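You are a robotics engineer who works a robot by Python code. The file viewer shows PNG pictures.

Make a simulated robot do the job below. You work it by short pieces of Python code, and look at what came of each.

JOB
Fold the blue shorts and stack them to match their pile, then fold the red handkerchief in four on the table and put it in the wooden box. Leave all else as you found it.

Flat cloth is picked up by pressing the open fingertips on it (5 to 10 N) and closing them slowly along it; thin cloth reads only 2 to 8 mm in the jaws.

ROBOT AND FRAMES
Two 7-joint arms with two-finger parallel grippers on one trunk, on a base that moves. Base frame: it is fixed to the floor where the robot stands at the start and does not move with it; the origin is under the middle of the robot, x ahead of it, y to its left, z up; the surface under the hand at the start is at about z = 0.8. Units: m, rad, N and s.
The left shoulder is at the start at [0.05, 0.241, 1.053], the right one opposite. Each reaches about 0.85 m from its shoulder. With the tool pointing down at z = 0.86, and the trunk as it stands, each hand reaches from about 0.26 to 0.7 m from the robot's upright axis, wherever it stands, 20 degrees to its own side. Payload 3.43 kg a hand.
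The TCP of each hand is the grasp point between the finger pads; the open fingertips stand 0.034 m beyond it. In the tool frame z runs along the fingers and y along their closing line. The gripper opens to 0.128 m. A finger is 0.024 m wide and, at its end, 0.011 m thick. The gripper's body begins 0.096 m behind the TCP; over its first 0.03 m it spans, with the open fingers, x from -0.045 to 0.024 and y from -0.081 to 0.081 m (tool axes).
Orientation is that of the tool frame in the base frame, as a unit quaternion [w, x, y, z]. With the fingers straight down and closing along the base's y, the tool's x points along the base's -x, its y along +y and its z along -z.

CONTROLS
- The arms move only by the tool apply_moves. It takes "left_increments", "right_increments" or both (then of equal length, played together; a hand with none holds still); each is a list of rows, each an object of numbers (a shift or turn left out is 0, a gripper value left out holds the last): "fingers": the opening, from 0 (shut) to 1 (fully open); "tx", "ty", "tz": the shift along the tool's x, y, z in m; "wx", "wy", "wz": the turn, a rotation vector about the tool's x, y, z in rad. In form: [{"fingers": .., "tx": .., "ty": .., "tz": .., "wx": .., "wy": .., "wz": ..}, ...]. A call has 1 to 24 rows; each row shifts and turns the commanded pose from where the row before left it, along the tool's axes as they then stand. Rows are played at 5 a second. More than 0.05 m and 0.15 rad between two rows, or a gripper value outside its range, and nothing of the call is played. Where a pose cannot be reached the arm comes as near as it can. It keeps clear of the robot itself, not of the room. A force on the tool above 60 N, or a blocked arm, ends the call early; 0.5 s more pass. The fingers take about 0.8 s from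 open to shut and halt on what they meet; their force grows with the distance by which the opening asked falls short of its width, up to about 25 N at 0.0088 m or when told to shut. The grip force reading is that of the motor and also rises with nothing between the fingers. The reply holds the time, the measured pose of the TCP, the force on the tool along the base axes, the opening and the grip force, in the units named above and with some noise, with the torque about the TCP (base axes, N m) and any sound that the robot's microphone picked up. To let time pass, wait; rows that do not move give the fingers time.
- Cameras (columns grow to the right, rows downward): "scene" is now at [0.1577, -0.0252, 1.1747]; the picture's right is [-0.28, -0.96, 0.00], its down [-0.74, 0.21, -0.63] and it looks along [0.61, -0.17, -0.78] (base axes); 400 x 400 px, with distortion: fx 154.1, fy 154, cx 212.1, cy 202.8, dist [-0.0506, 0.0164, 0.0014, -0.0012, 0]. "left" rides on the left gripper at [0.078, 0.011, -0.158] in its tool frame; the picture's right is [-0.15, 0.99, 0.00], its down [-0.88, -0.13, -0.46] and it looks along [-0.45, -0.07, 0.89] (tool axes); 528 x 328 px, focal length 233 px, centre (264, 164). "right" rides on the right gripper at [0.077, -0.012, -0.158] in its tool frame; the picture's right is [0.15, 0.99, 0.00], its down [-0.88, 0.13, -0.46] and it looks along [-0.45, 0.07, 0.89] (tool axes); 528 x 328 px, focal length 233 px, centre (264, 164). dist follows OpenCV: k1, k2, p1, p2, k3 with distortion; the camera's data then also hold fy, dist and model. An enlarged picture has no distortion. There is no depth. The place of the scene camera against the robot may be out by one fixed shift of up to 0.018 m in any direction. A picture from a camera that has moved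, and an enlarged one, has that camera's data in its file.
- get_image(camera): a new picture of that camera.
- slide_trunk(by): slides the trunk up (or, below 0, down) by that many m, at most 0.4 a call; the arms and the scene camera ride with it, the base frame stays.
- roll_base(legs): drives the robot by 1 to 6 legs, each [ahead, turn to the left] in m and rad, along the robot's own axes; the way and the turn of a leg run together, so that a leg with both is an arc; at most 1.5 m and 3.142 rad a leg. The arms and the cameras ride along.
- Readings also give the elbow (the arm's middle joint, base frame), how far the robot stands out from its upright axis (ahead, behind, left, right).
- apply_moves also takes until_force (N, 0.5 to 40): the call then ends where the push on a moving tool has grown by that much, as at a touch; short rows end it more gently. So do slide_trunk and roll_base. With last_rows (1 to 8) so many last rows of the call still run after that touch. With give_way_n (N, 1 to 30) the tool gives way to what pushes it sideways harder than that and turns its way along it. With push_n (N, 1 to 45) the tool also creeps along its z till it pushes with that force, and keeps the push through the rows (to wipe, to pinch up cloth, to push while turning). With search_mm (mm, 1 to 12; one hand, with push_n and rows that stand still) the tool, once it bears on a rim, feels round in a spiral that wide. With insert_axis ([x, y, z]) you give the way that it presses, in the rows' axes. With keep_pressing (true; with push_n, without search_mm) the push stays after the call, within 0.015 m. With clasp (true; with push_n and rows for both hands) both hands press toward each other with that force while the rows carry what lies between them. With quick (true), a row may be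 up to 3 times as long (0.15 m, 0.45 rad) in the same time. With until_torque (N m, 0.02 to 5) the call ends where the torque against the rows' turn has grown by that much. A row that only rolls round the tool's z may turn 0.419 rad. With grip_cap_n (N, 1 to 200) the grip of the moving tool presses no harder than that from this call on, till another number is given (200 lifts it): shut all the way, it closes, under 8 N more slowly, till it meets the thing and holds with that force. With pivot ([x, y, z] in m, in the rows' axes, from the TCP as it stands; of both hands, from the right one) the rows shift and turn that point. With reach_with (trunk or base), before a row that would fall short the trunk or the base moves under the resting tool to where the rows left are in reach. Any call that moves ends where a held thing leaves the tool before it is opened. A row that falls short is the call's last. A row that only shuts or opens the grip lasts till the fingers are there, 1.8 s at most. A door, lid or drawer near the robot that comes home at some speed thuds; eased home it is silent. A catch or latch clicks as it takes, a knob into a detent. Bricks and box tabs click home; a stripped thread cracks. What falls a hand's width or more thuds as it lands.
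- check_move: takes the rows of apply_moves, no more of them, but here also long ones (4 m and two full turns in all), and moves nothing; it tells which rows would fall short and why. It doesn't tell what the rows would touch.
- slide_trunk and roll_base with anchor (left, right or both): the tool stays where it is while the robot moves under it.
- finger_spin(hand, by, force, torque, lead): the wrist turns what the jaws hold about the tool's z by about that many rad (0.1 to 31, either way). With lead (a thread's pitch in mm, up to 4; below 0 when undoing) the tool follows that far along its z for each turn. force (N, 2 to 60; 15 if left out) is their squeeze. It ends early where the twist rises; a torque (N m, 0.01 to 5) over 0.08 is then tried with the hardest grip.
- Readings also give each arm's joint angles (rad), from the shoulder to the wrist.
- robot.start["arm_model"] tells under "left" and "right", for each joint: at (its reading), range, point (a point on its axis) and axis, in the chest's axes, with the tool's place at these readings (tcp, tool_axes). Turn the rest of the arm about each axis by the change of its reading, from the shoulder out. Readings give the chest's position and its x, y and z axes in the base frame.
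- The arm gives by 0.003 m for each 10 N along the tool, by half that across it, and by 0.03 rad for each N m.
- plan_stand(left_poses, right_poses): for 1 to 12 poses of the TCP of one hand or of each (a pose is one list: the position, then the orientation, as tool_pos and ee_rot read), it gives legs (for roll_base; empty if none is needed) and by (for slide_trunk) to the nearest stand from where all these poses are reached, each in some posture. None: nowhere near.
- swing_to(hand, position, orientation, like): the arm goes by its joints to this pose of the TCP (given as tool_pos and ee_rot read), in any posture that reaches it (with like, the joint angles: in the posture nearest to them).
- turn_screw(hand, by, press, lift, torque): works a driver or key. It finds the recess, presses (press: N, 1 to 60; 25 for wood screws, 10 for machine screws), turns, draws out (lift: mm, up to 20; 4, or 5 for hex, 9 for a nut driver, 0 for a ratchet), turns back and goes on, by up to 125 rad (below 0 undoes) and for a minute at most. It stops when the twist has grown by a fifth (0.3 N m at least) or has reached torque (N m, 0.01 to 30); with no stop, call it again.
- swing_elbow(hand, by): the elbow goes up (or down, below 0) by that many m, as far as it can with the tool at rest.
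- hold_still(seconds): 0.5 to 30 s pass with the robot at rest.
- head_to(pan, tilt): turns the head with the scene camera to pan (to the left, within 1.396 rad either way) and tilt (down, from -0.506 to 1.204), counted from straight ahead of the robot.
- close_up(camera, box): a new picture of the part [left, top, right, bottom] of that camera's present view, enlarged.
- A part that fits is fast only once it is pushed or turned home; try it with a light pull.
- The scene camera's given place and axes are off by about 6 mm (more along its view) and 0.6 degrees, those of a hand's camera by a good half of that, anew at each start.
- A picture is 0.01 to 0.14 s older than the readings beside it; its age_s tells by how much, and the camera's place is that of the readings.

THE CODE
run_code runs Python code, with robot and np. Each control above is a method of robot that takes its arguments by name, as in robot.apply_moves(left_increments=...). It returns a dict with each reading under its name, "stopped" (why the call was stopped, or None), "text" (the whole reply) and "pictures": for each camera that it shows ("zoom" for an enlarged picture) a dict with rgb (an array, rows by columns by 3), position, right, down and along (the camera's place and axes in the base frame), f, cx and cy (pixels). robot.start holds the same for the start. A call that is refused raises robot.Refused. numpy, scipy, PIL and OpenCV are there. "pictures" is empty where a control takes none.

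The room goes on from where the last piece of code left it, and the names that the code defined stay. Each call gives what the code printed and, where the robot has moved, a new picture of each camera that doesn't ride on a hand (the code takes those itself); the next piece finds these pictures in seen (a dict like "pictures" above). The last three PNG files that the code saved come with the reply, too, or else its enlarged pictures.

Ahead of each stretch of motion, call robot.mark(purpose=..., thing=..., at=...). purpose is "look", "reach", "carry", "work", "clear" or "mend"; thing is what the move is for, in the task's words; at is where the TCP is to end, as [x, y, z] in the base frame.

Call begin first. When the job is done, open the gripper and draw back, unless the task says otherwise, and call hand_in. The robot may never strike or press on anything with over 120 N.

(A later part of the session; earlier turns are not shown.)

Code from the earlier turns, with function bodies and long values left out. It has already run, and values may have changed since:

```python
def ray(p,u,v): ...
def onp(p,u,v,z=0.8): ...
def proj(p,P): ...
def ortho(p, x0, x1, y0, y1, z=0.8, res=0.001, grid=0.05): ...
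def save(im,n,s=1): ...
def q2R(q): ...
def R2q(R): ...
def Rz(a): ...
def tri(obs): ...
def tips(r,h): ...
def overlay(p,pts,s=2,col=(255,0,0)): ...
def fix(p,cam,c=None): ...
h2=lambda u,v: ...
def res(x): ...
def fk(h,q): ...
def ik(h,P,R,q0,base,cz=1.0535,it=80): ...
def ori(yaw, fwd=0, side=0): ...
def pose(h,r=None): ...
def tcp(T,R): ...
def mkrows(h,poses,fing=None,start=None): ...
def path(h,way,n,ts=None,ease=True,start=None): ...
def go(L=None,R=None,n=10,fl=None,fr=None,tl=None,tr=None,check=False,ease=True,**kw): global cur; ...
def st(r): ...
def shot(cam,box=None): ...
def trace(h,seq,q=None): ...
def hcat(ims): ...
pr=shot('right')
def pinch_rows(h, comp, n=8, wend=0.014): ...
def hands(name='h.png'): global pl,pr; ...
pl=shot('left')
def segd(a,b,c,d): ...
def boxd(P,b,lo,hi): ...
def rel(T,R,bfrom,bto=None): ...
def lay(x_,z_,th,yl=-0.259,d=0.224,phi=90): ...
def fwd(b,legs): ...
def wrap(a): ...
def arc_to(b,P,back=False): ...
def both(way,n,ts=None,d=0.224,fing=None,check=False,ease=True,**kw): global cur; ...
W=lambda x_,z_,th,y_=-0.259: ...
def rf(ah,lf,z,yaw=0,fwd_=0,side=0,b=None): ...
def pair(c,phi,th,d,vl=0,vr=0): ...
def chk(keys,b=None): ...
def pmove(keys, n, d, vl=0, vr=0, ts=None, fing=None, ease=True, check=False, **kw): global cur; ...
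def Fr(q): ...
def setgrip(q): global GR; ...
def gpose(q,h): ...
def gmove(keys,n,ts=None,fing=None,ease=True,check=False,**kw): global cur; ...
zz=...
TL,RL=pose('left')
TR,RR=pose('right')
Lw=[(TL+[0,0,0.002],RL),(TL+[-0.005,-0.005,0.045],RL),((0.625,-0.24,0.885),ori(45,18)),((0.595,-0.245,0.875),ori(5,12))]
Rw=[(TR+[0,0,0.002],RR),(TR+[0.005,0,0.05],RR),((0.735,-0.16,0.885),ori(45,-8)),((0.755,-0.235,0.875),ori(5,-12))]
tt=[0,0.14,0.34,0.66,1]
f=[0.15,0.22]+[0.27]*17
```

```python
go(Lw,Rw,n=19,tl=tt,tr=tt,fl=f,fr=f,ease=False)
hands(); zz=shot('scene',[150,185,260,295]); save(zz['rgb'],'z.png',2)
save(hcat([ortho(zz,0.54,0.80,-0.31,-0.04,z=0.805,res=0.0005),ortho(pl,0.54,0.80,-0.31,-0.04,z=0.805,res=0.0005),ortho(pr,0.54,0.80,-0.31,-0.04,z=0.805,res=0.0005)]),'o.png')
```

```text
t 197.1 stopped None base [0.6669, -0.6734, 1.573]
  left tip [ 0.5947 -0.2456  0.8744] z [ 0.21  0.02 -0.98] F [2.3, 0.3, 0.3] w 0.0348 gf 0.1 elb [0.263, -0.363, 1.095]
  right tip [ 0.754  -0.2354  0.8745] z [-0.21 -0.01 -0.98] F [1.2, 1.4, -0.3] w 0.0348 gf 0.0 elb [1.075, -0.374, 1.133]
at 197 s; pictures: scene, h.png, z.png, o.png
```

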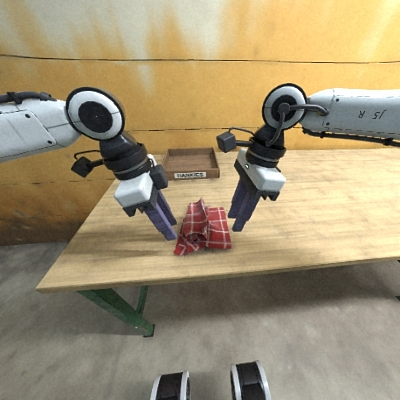

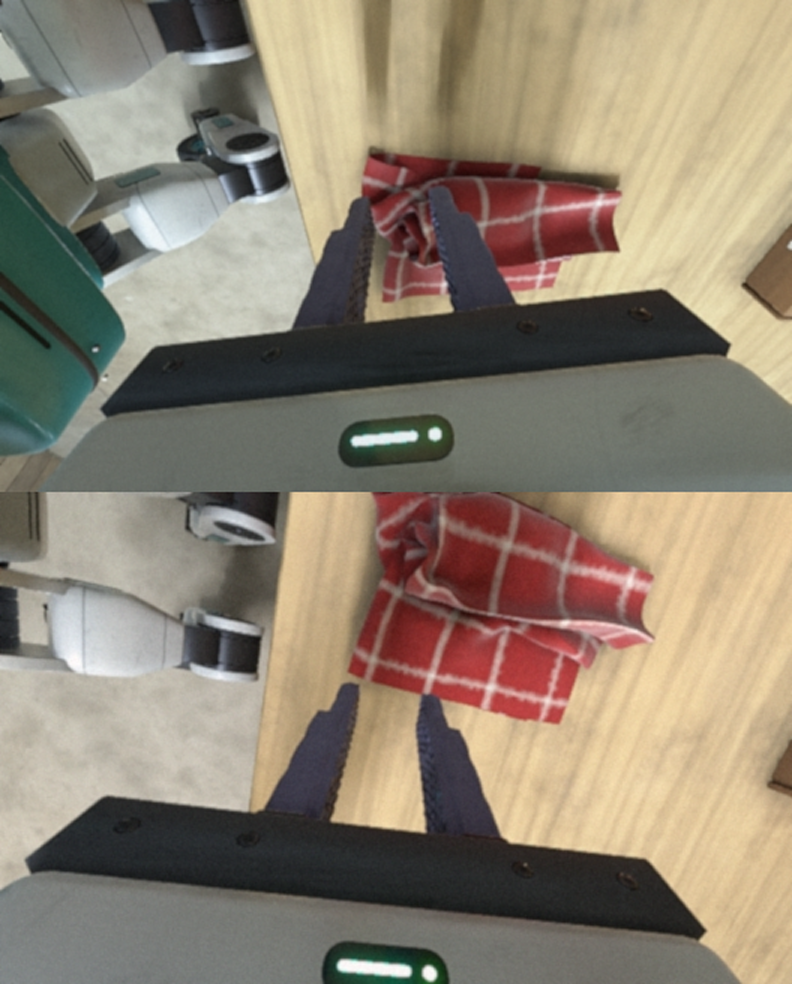

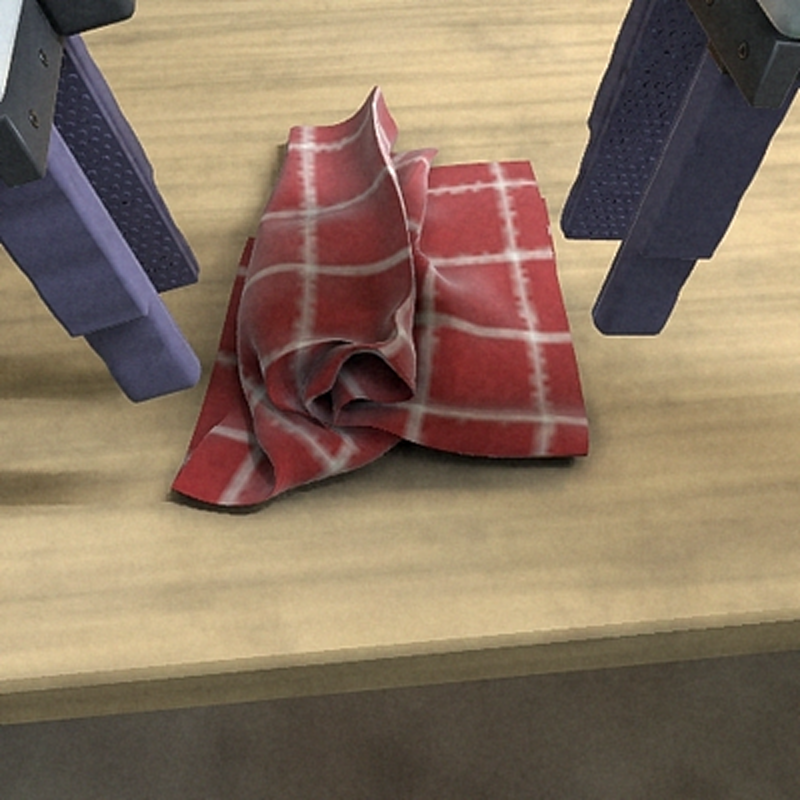

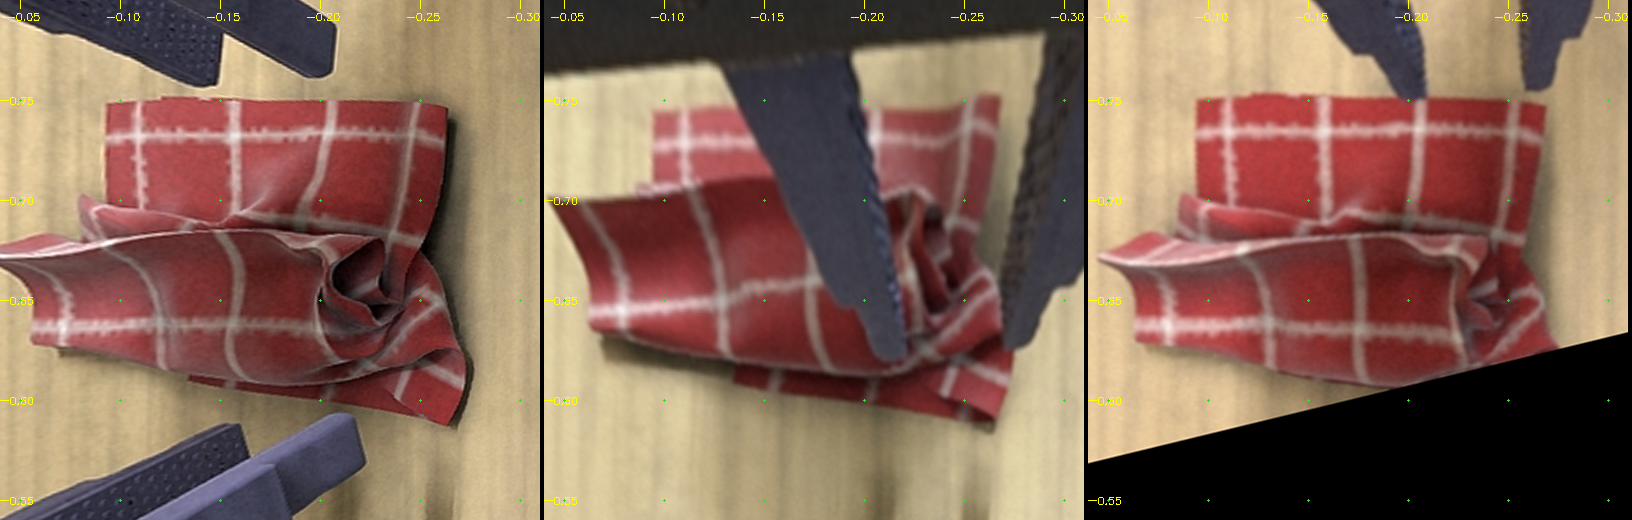

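```python
robot.mark(purpose="mend", thing="red handkerchief, ends of the first fold", at=[0.738,-0.241,0.837])
Lw=[((0.602,-0.262,0.835),ori(-6,12)),((0.603,-0.264,0.809),ori(-8,12))]; Rw=[((0.734,-0.254,0.835),ori(2,-12)),((0.732,-0.256,0.808),ori(2,-12))]
go(Lw,Rw,n=7,check=True)
go(Lw,Rw,n=7)
cur=robot.apply_moves(left_increments=[{}]*4,right_increments=[{}]*4,push_n=7); st(cur)
hands('h0.png')
cur=robot.apply_moves(left_increments=pinch_rows('left',1,n=5,wend=0.016),right_increments=pinch_rows('right',1,n=5,wend=0.016),push_n=7); st(cur)
hands()
```

```text
every row is in reach
t 199.0 stopped None base [0.6669, -0.6733, 1.573]
  left tip [ 0.6027 -0.2641  0.8091] z [ 0.21 -0.03 -0.98] F [2.6, -0.3, 1.3] w 0.0348 gf 0.1 elb [0.264, -0.359, 1.063]
  right tip [ 0.7323 -0.2566  0.8082] z [-0.21 -0.01 -0.98] F [-0.1, 1.2, -0.8] w 0.0348 gf 0.1 elb [1.065, -0.362, 1.111]
t 199.9 stopped None base [0.6669, -0.6734, 1.573]
  left tip [ 0.604  -0.2644  0.8043] z [ 0.21 -0.02 -0.98] F [1.3, 0.2, 7.2] w 0.0348 gf 0.1 elb [0.265, -0.358, 1.061]
  right tip [ 0.7303 -0.2559  0.8039] z [-0.21 -0.   -0.98] F [2.1, -0.6, 7.1] w 0.0348 gf 0.0 elb [1.064, -0.361, 1.109]
t 201.7 stopped None base [0.6669, -0.6734, 1.573]
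  left tip [ 0.6065 -0.2511  0.8043] z [ 0.2  -0.03 -0.98] F [0.9, -2.3, 8.0] w 0.007 gf 4.2 elb [0.273, -0.353, 1.06]
  right tip [ 0.7295 -0.2429  0.8041] z [-0.21 -0.01 -0.98] F [-1.0, -0.5, 5.9] w 0.0099 gf 24.5 elb [1.06, -0.358, 1.106]
at 202 s; pictures: scene, h0.png, h.png
```

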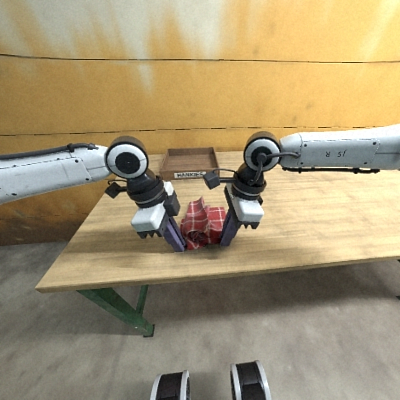

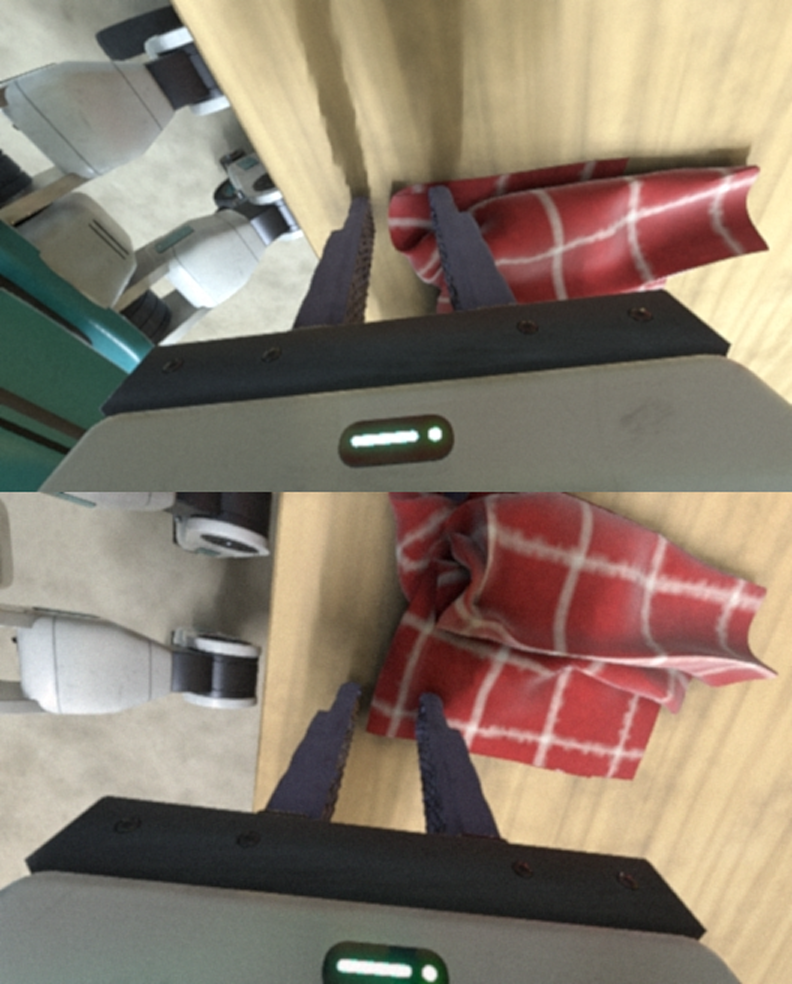

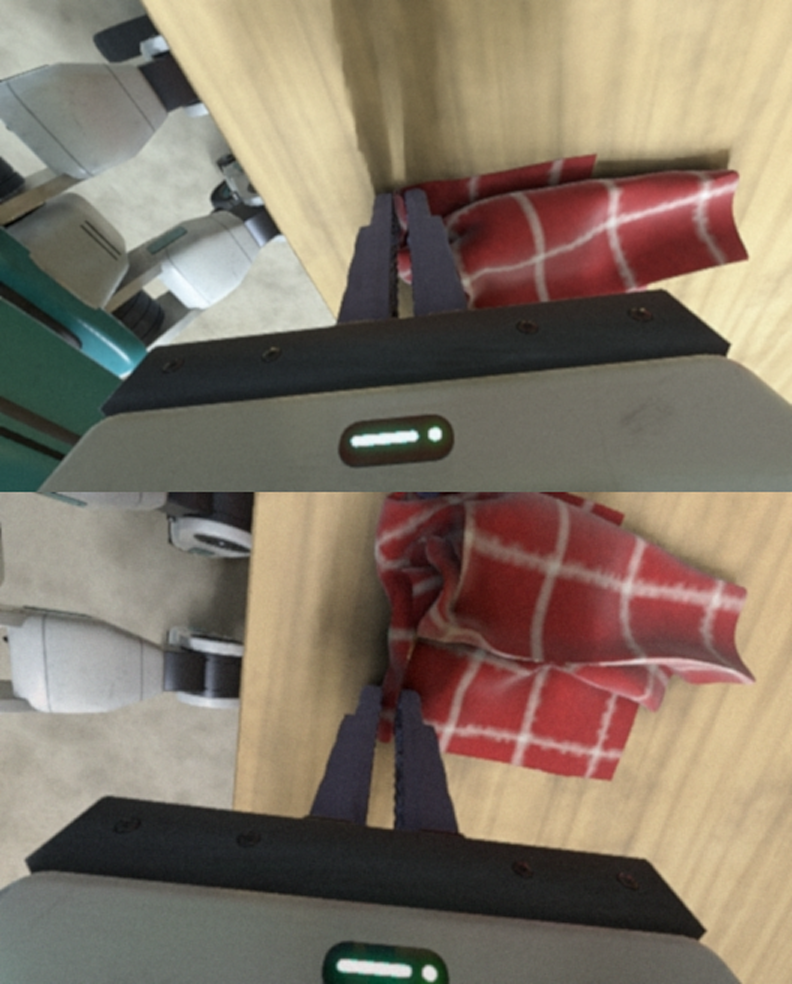

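```python
cur=robot.apply_moves(left_increments=[dict(fingers=0)],right_increments=[dict(fingers=0)]); st(cur)
robot.mark(purpose="mend", thing="red handkerchief, shake out the first fold", at=[0.812,-0.285,1.03])
Lw=[((0.595,-0.252,0.84),ori(-6,11)),((0.555,-0.262,0.92),ori(-3,6)),((0.522,-0.285,0.995),ori(0,2))]
Rw=[((0.741,-0.246,0.84),ori(2,-11)),((0.78,-0.26,0.92),ori(1,-6)),((0.812,-0.285,0.995),ori(0,-2))]
go(Lw,Rw,n=16,check=True)
go(Lw,Rw,n=16,fl=[0]*16,fr=[0]*16)
hands(); zz=shot('scene',[60,100,360,320]); save(zz['rgb'],'z.png',2)
```

```text
t 202.0 stopped None base [0.6669, -0.6734, 1.573]
  left tip [ 0.6066 -0.2511  0.8043] z [ 0.2  -0.03 -0.98] F [0.7, -2.3, 7.8] w 0.007 gf 3.9 elb [0.273, -0.353, 1.06]
  right tip [ 0.7295 -0.2428  0.804 ] z [-0.21 -0.01 -0.98] F [-1.1, -0.6, 6.0] w 0.0099 gf 25.1 elb [1.06, -0.358, 1.106]
every row is in reach
t 205.7 stopped None base [0.6669, -0.6733, 1.573]
  left tip [ 0.5202 -0.2838  0.9913] z [ 0.04 -0.   -1.  ] F [1.6, 0.9, -0.6] w 0.002 gf 25.3 elb [0.247, -0.3971, 1.17]
  right tip [ 0.8128 -0.2841  0.9913] z [-0.04 -0.01 -1.  ] F [-1.1, 1.2, -1.3] w 0.0096 gf 23.3 elb [1.086, -0.412, 1.195]
at 207 s; pictures: scene, h.png, z.png
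```

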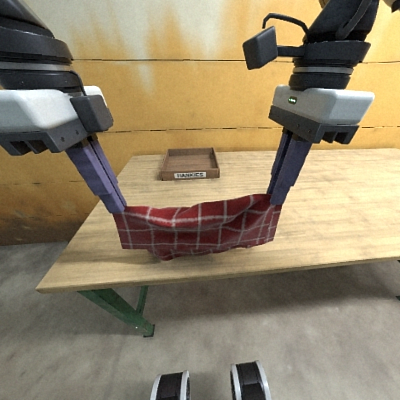

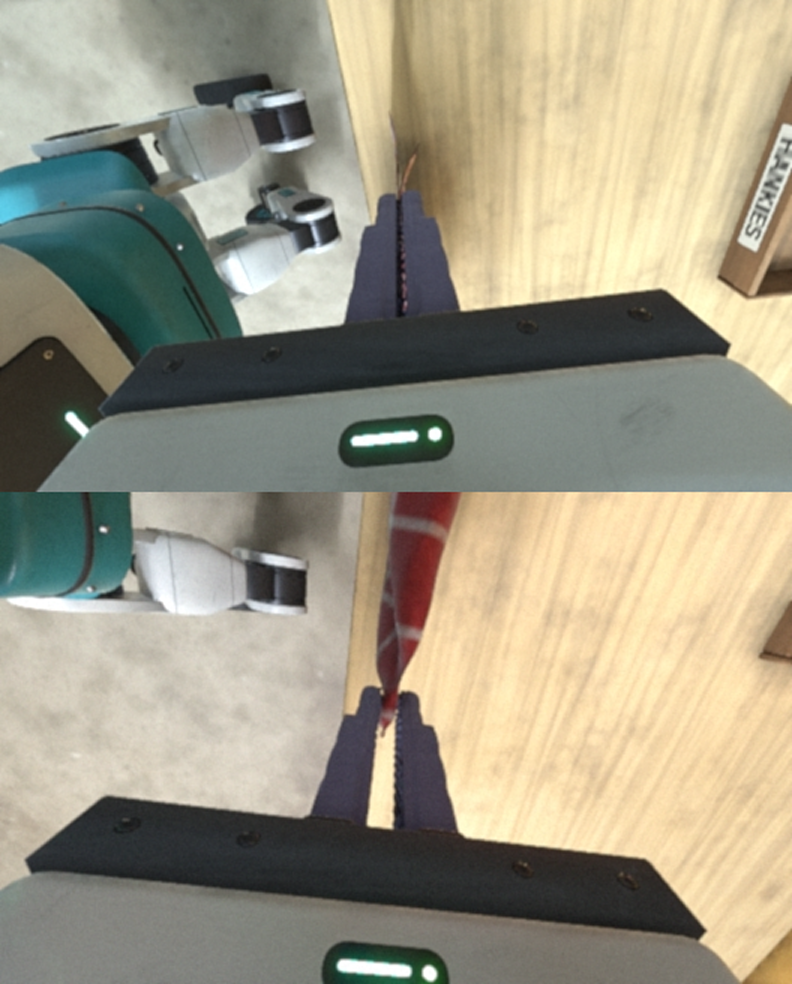

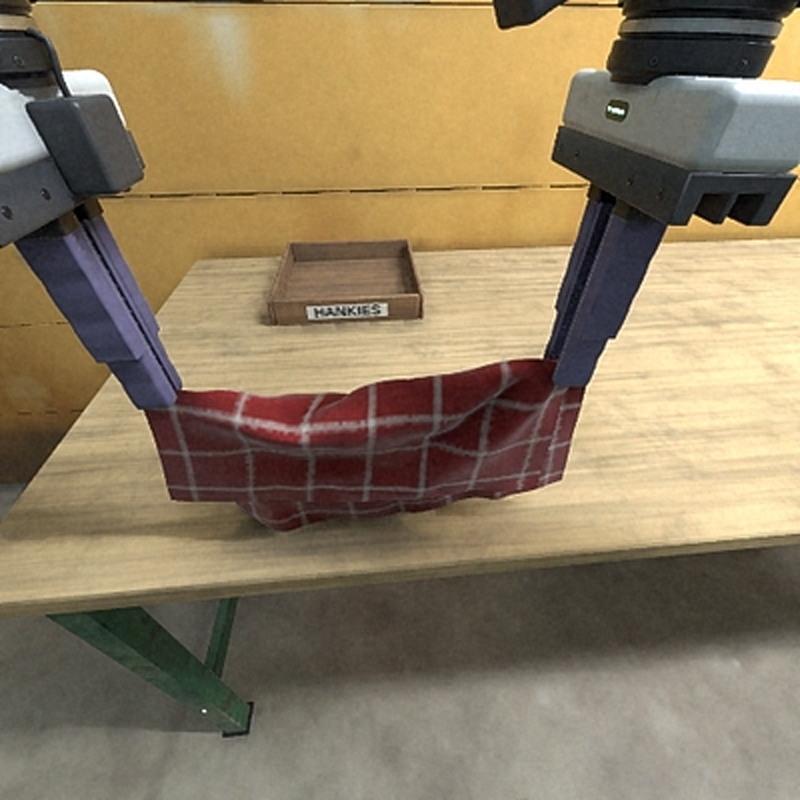

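```python
go([((0.512,-0.284,0.992),ori(0,2))],[((0.821,-0.284,0.992),ori(0,-2))],n=4)
hands(); zz=shot('scene',[105,140,295,300]); save(zz['rgb'],'z.png',2)
```

```text
t 208.8 stopped None base [0.6669, -0.6733, 1.573]
  left tip [ 0.5122 -0.2838  0.9919] z [ 0.04 -0.   -1.  ] F [1.6, 1.0, 0.3] w 0.002 gf 25.2 elb [0.241, -0.401, 1.168]
  right tip [ 0.8204 -0.2828  0.9921] z [-0.03  0.   -1.  ] F [-1.2, -0.9, -0.2] w 0.0096 gf 24.3 elb [1.09, -0.415, 1.194]
at 210 s; pictures: scene, h.png, z.png
```

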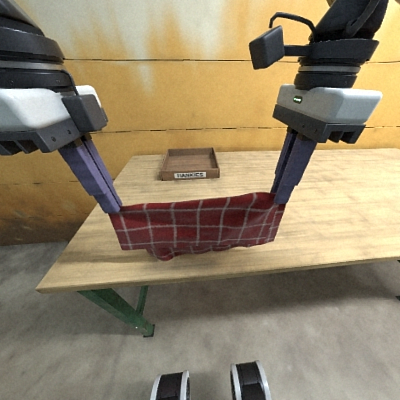

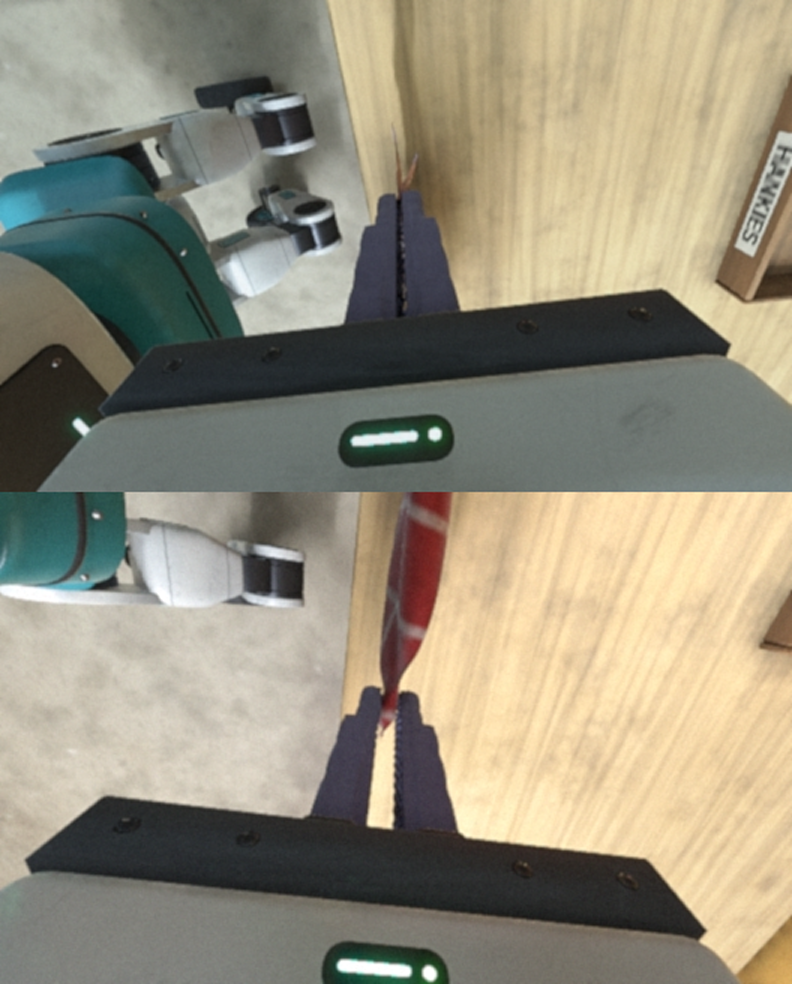

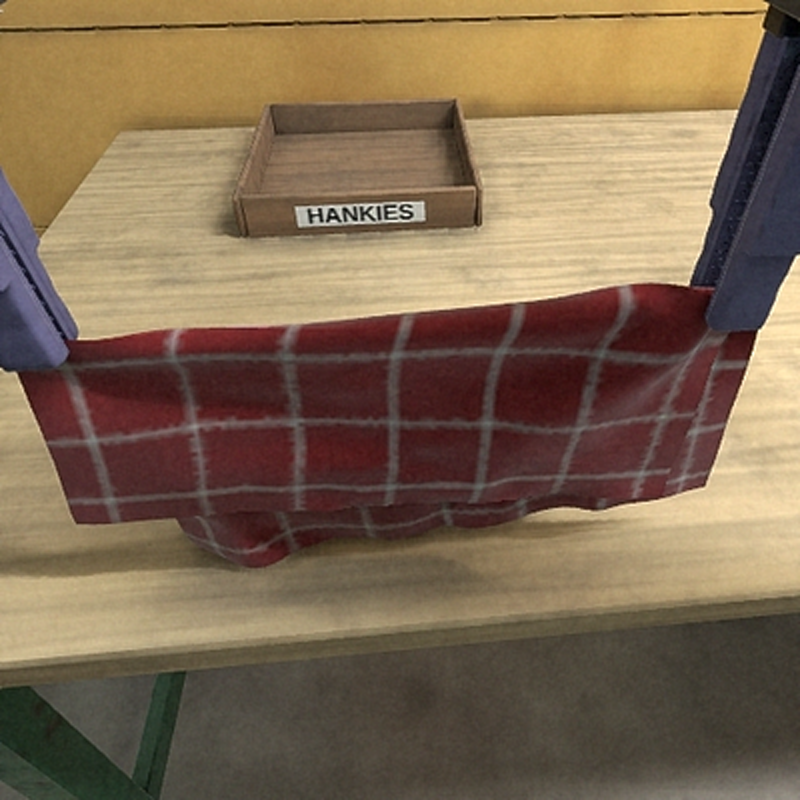

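```python
q0=[0.6663,-0.2833,0.992,0,0]; setgrip(q0)
robot.mark(purpose="mend", thing="red handkerchief, lay the first fold again", at=[0.82,-0.10,0.85])
if gmove([q0,[0.6663,-0.335,0.972,0,0],[0.6663,-0.33,0.936,0,0],[0.6663,-0.245,0.928,0,-3],[0.6663,-0.16,0.868,0,-9],[0.6663,-0.105,0.814,0,-12]],22):
    hands(); zz=shot('scene',[110,150,290,300]); save(zz['rgb'],'z.png',2)
    save(ortho(zz,0.45,0.9,-0.36,-0.03,z=0.803,res=0.0006),'o.png')
```

```text
every row is in reach
t 214.6 stopped None base [0.6669, -0.6733, 1.573]
  left tip [ 0.5116 -0.1064  0.8138] z [ 0.04 -0.21 -0.98] F [0.2, -0.2, 0.9] w 0.002 gf 24.7 elb [0.37, -0.319, 1.075]
  right tip [ 0.8206 -0.1053  0.8133] z [-0.03 -0.2  -0.98] F [-0.3, 0.4, -0.1] w 0.0096 gf 23.5 elb [0.963, -0.319, 1.089]
at 215 s; pictures: scene, h.png, z.png, o.png
```

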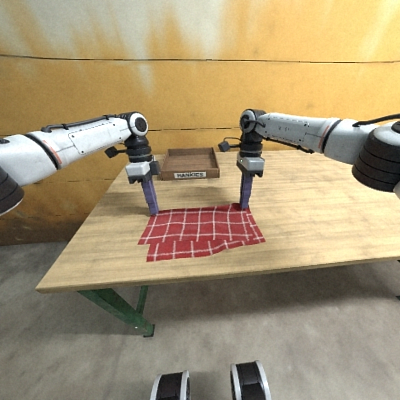

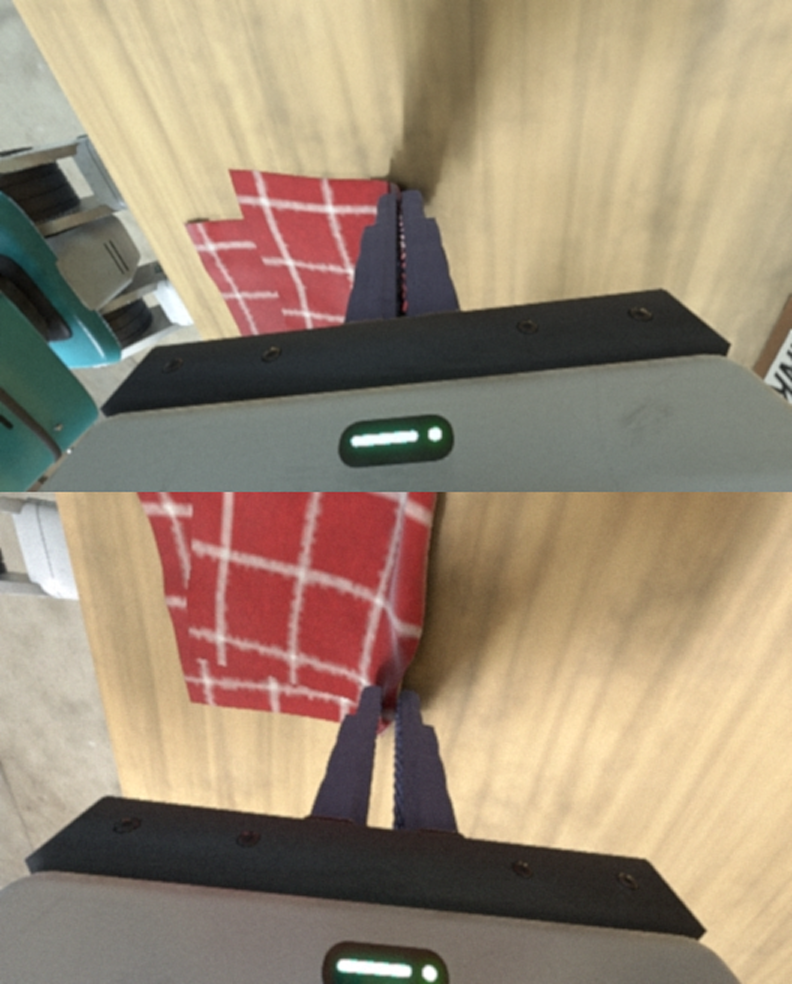

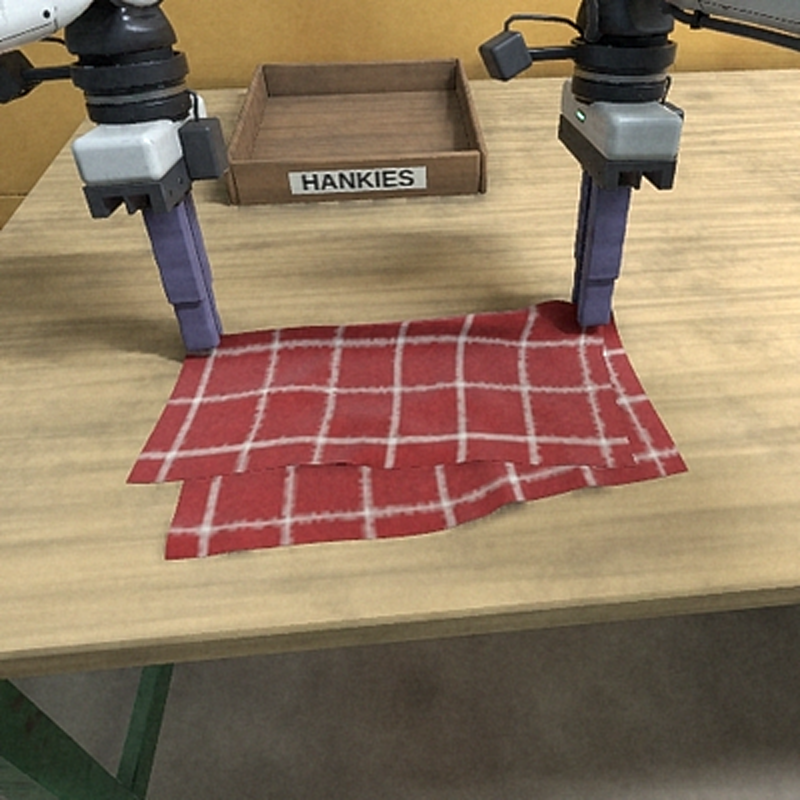

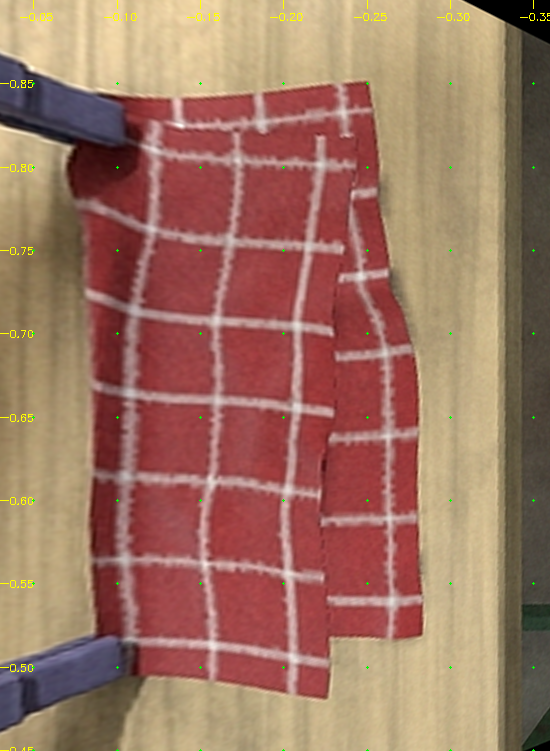

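```python
robot.mark(purpose="mend", thing="red handkerchief, top corners", at=[0.803,-0.218,0.865])
TL,RL=pose('left'); TR,RR=pose('right')
Lw=[(TL+[0,0.002,0],RL),(TL+[0,0.016,0.002],RL),(TL+[0,0.012,0.045],ori(0,0,-8)),((0.498,-0.185,0.862),ori(-2)),((0.497,-0.203,0.83),ori(-2))]
Rw=[(TR+[0,0.002,0],RR),(TR+[0,0.016,0.002],RR),(TR+[0,0.012,0.045],ori(0,0,-8)),((0.805,-0.20,0.862),ori(-2)),((0.803,-0.217,0.83),ori(-2))]
tt=[0,0.15,0.3,0.52,0.8,1]; f=[0.2]+[0.27]*15
go(Lw,Rw,n=16,tl=tt,tr=tt,fl=f,fr=f,ease=False,check=True)
go(Lw,Rw,n=16,tl=tt,tr=tt,fl=f,fr=f,ease=False)
hands(); zz=shot('scene',[110,150,290,300]); save(zz['rgb'],'z.png',2)
save(hcat([ortho(p_,0.45,0.9,-0.33,-0.05,z=0.802,res=0.0006) for p_ in (zz,pl,pr)]),'o.png')
```

```text
every row is in reach
t 218.8 stopped None base [0.6669, -0.6734, 1.573]
  left tip [ 0.4972 -0.2023  0.8298] z [-0.  0. -1.] F [-0.2, 0.3, 0.6] w 0.0351 gf 0.1 elb [0.249, -0.372, 1.097]
  right tip [ 0.8024 -0.2168  0.8305] z [-0.01 -0.01 -1.  ] F [0.7, 0.1, 0.1] w 0.0345 gf 0.1 elb [1.063, -0.366, 1.132]
at 219 s; pictures: scene, h.png, z.png, o.png
```

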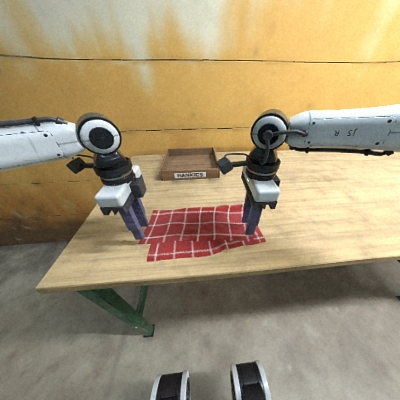

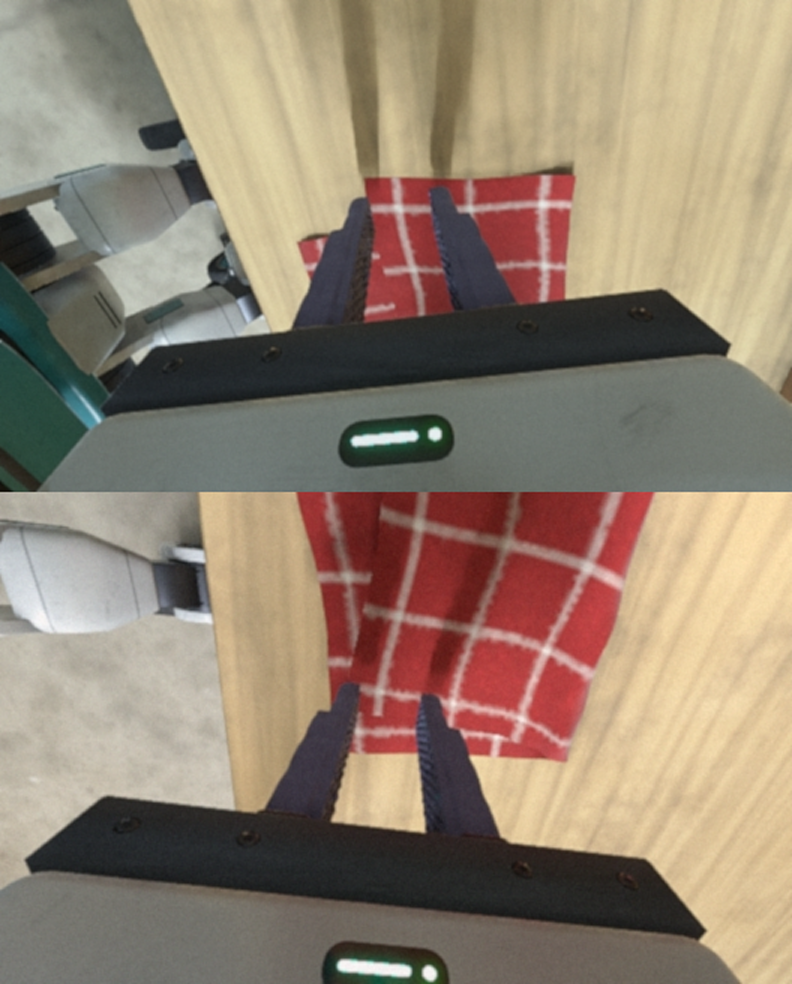

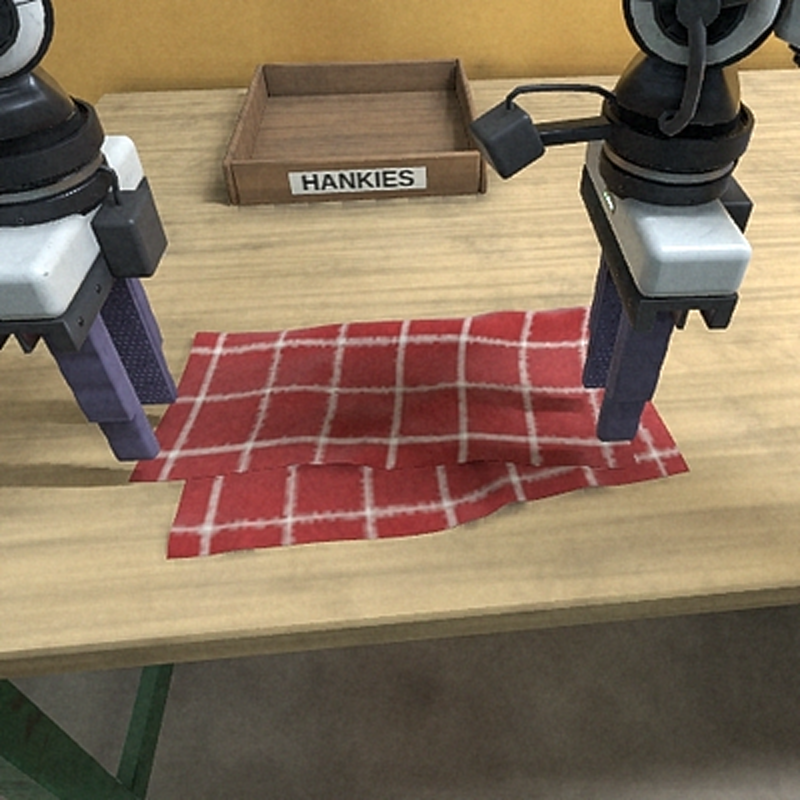

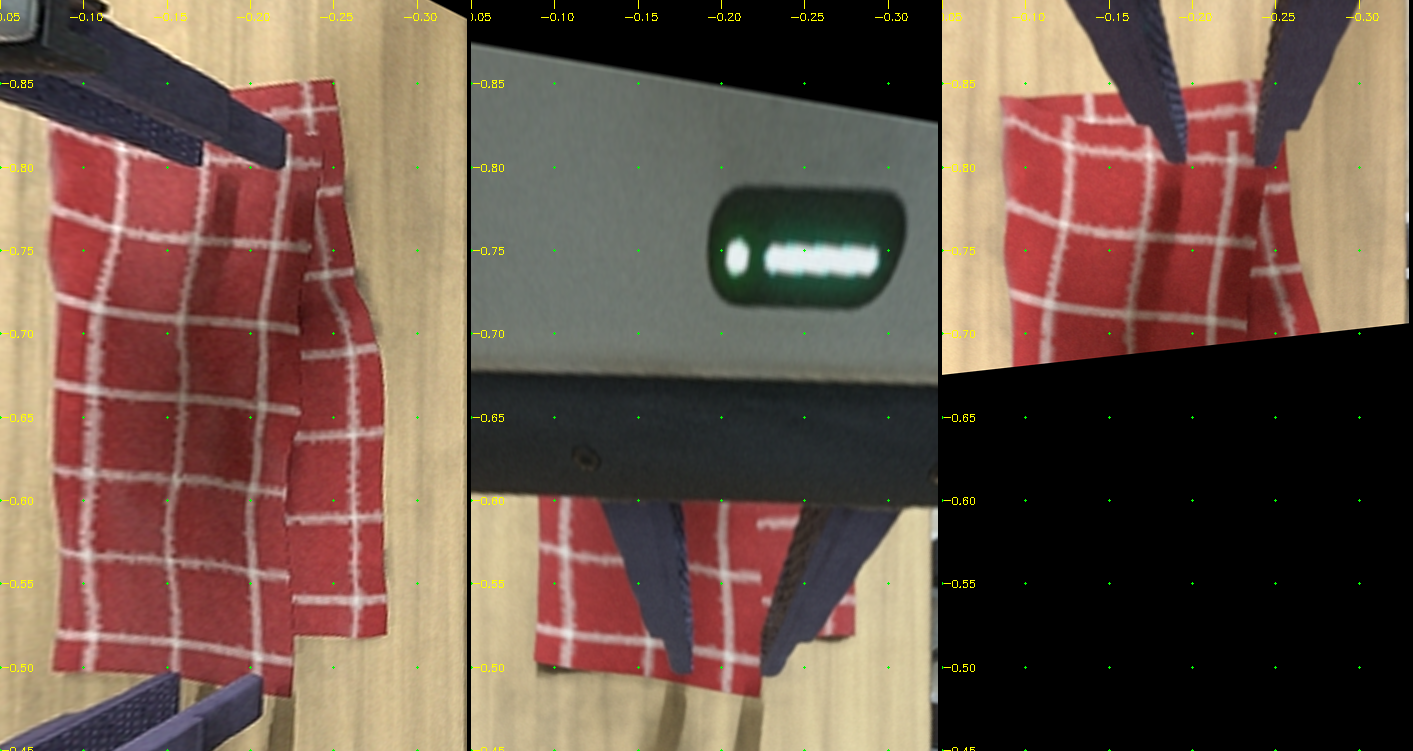

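```python
go([((0.498,-0.199,0.806),ori(-2))],[((0.805,-0.216,0.805),ori(-2))],n=3)
cur=robot.apply_moves(left_increments=[{}]*4,right_increments=[{}]*4,push_n=5.5); st(cur)
cur=robot.apply_moves(left_increments=pinch_rows('left',0.3,n=5,wend=0.016),right_increments=pinch_rows('right',0.3,n=5,wend=0.016),push_n=5.5); st(cur)
TL,RL=pose('left'); TR,RR=pose('right'); gl,gr=TL.copy(),TR.copy()
go([(TL+[0.008,0.0,0.04],RL)],[(TR+[0.008,0.012,0.04],RR)],n=5,fl=[0]*5,fr=[0]*5)
hands(); zz=shot('scene',[110,150,290,300]); save(zz['rgb'],'z.png',2)
save(hcat([ortho(p_,0.45,0.9,-0.33,-0.05,z=0.802,res=0.0006) for p_ in (zz,pl,pr)]),'o.png')
```

```text
t 220.0 stopped None base [0.6668, -0.6733, 1.573]
  left tip [ 0.4979 -0.1991  0.806 ] z [ 0. -0. -1.] F [1.6, -0.8, 0.4] w 0.0351 gf 0.1 elb [0.25, -0.37, 1.09]
  right tip [ 0.8049 -0.2161  0.8052] z [ 0.  0. -1.] F [-0.6, -0.1, -0.2] w 0.0345 gf 0.1 elb [1.063, -0.363, 1.121]
t 220.9 stopped None base [0.6669, -0.6734, 1.573]
  left tip [ 0.4983 -0.1991  0.8023] z [ 0.01  0.01 -1.  ] F [0.9, -0.8, 6.8] w 0.0351 gf 0.0 elb [0.25, -0.37, 1.088]
  right tip [ 0.8048 -0.216   0.8018] z [ 0.  0. -1.] F [0.5, 0.2, 6.4] w 0.0345 gf 0.0 elb [1.062, -0.362, 1.119]
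t 223.9 stopped None base [0.6668, -0.6733, 1.573]
  left tip [ 0.4991 -0.1949  0.8024] z [ 0. -0. -1.] F [0.5, -1.2, 5.4] w 0.002 gf 25.1 elb [0.253, -0.368, 1.087]
  right tip [ 0.8044 -0.2121  0.8016] z [-0.  0. -1.] F [-0.5, -0.1, 4.4] w 0.002 gf 24.6 elb [1.061, -0.361, 1.117]
t 225.3 stopped None base [0.6669, -0.6734, 1.573]
  left tip [ 0.5064 -0.195   0.8395] z [ 0. -0. -1.] F [-0.3, 0.2, -0.6] w 0.002 gf 25.5 elb [0.259, -0.366, 1.102]
  right tip [ 0.8131 -0.2004  0.8398] z [ 0.  0. -1.] F [0.2, 0.0, -0.2] w 0.002 gf 25.0 elb [1.063, -0.366, 1.1309]
at 225 s; pictures: scene, h.png, z.png, o.png
```

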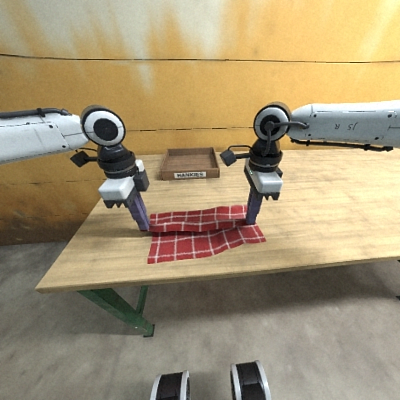

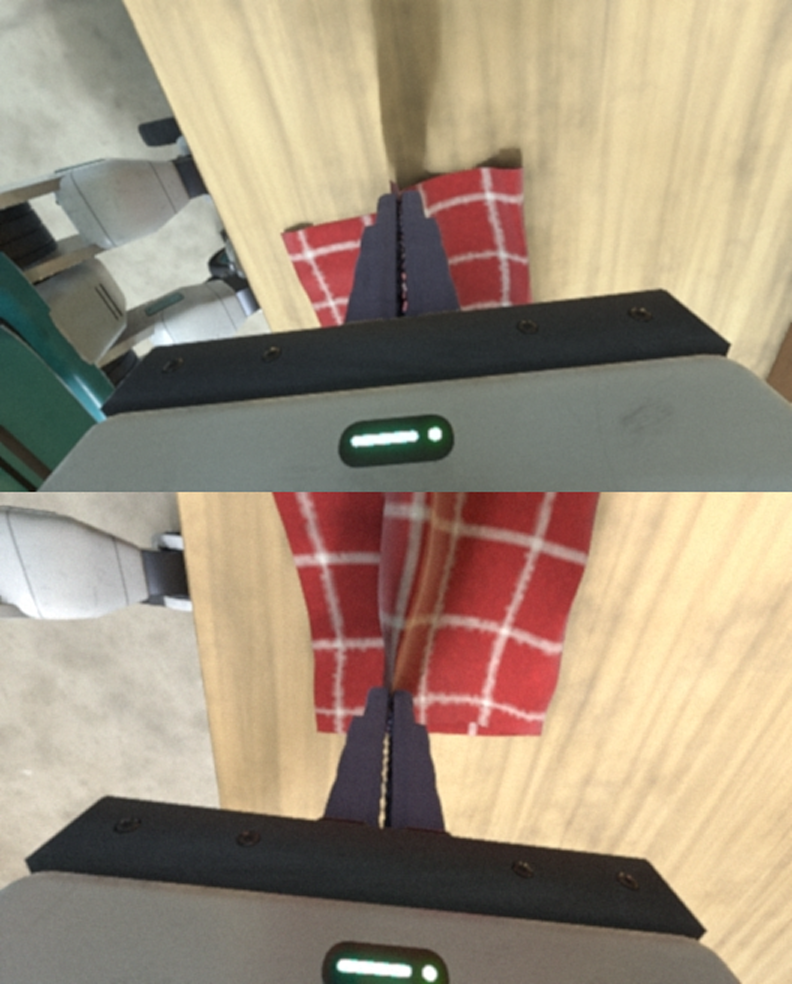

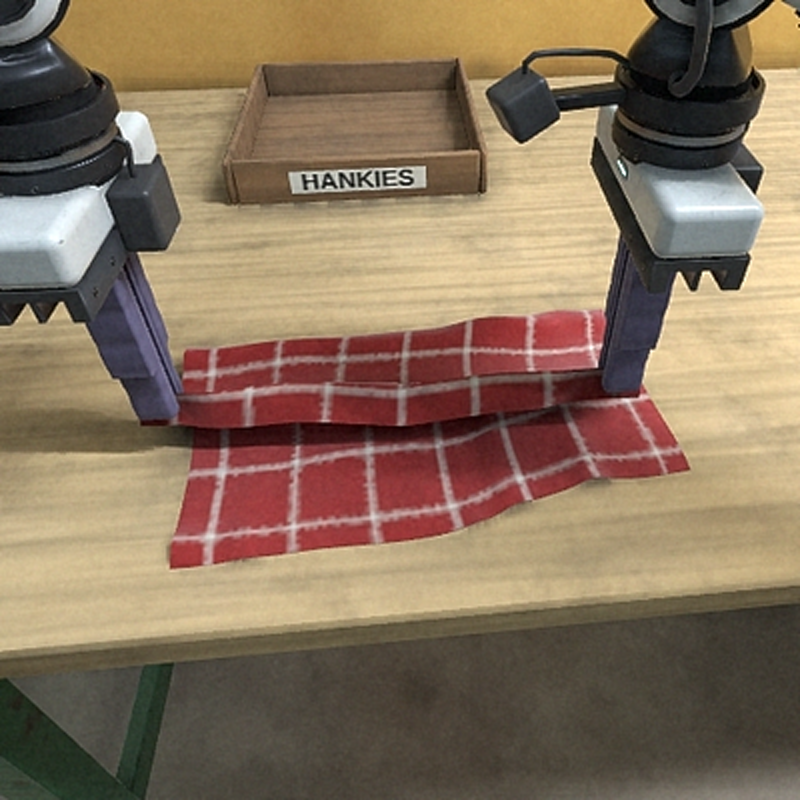

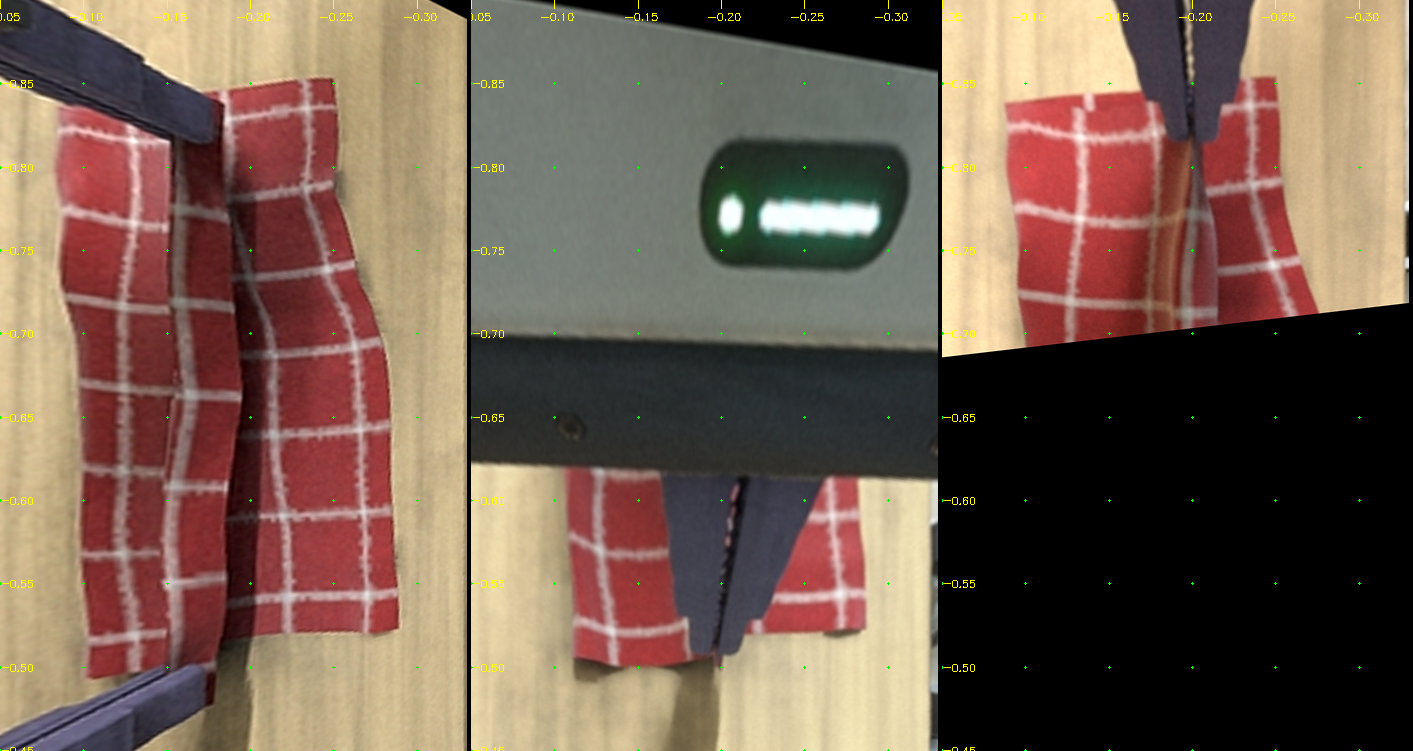

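```python
robot.mark(purpose="mend", thing="red handkerchief, square the first fold", at=[0.838,-0.205,0.84])
Lw=[((0.518,-0.192,0.888),ori(3)),((0.530,-0.228,0.858),ori(6)),((0.535,-0.243,0.822),ori(7)),((0.535,-0.243,0.807),ori(7))]
Rw=[((0.823,-0.170,0.88),ori(3)),((0.834,-0.192,0.853),ori(6)),((0.838,-0.205,0.821),ori(7)),((0.838,-0.205,0.806),ori(7))]
tt=[0,.35,.62,.86,1]
go(Lw,Rw,n=13,tl=tt,tr=tt)
hands(); zz=shot('scene',[110,150,290,300]); save(zz['rgb'],'z.png',2)
save(hcat([ortho(p_,0.45,0.9,-0.33,-0.05,z=0.802,res=0.0006) for p_ in (zz,pl,pr)]),'o.png')
```

```text
t 228.3 stopped None base [0.6669, -0.6733, 1.573]
  left tip [ 0.5354 -0.2428  0.8065] z [ 0.  0. -1.] F [0.1, 0.8, 0.8] w 0.002 gf 24.8 elb [0.261, -0.364, 1.095]
  right tip [ 0.8381 -0.2041  0.8056] z [ 0. -0. -1.] F [-0.7, 0.5, 0.0] w 0.002 gf 24.8 elb [1.082, -0.374, 1.114]
at 228 s; pictures: scene, h.png, z.png, o.png
```

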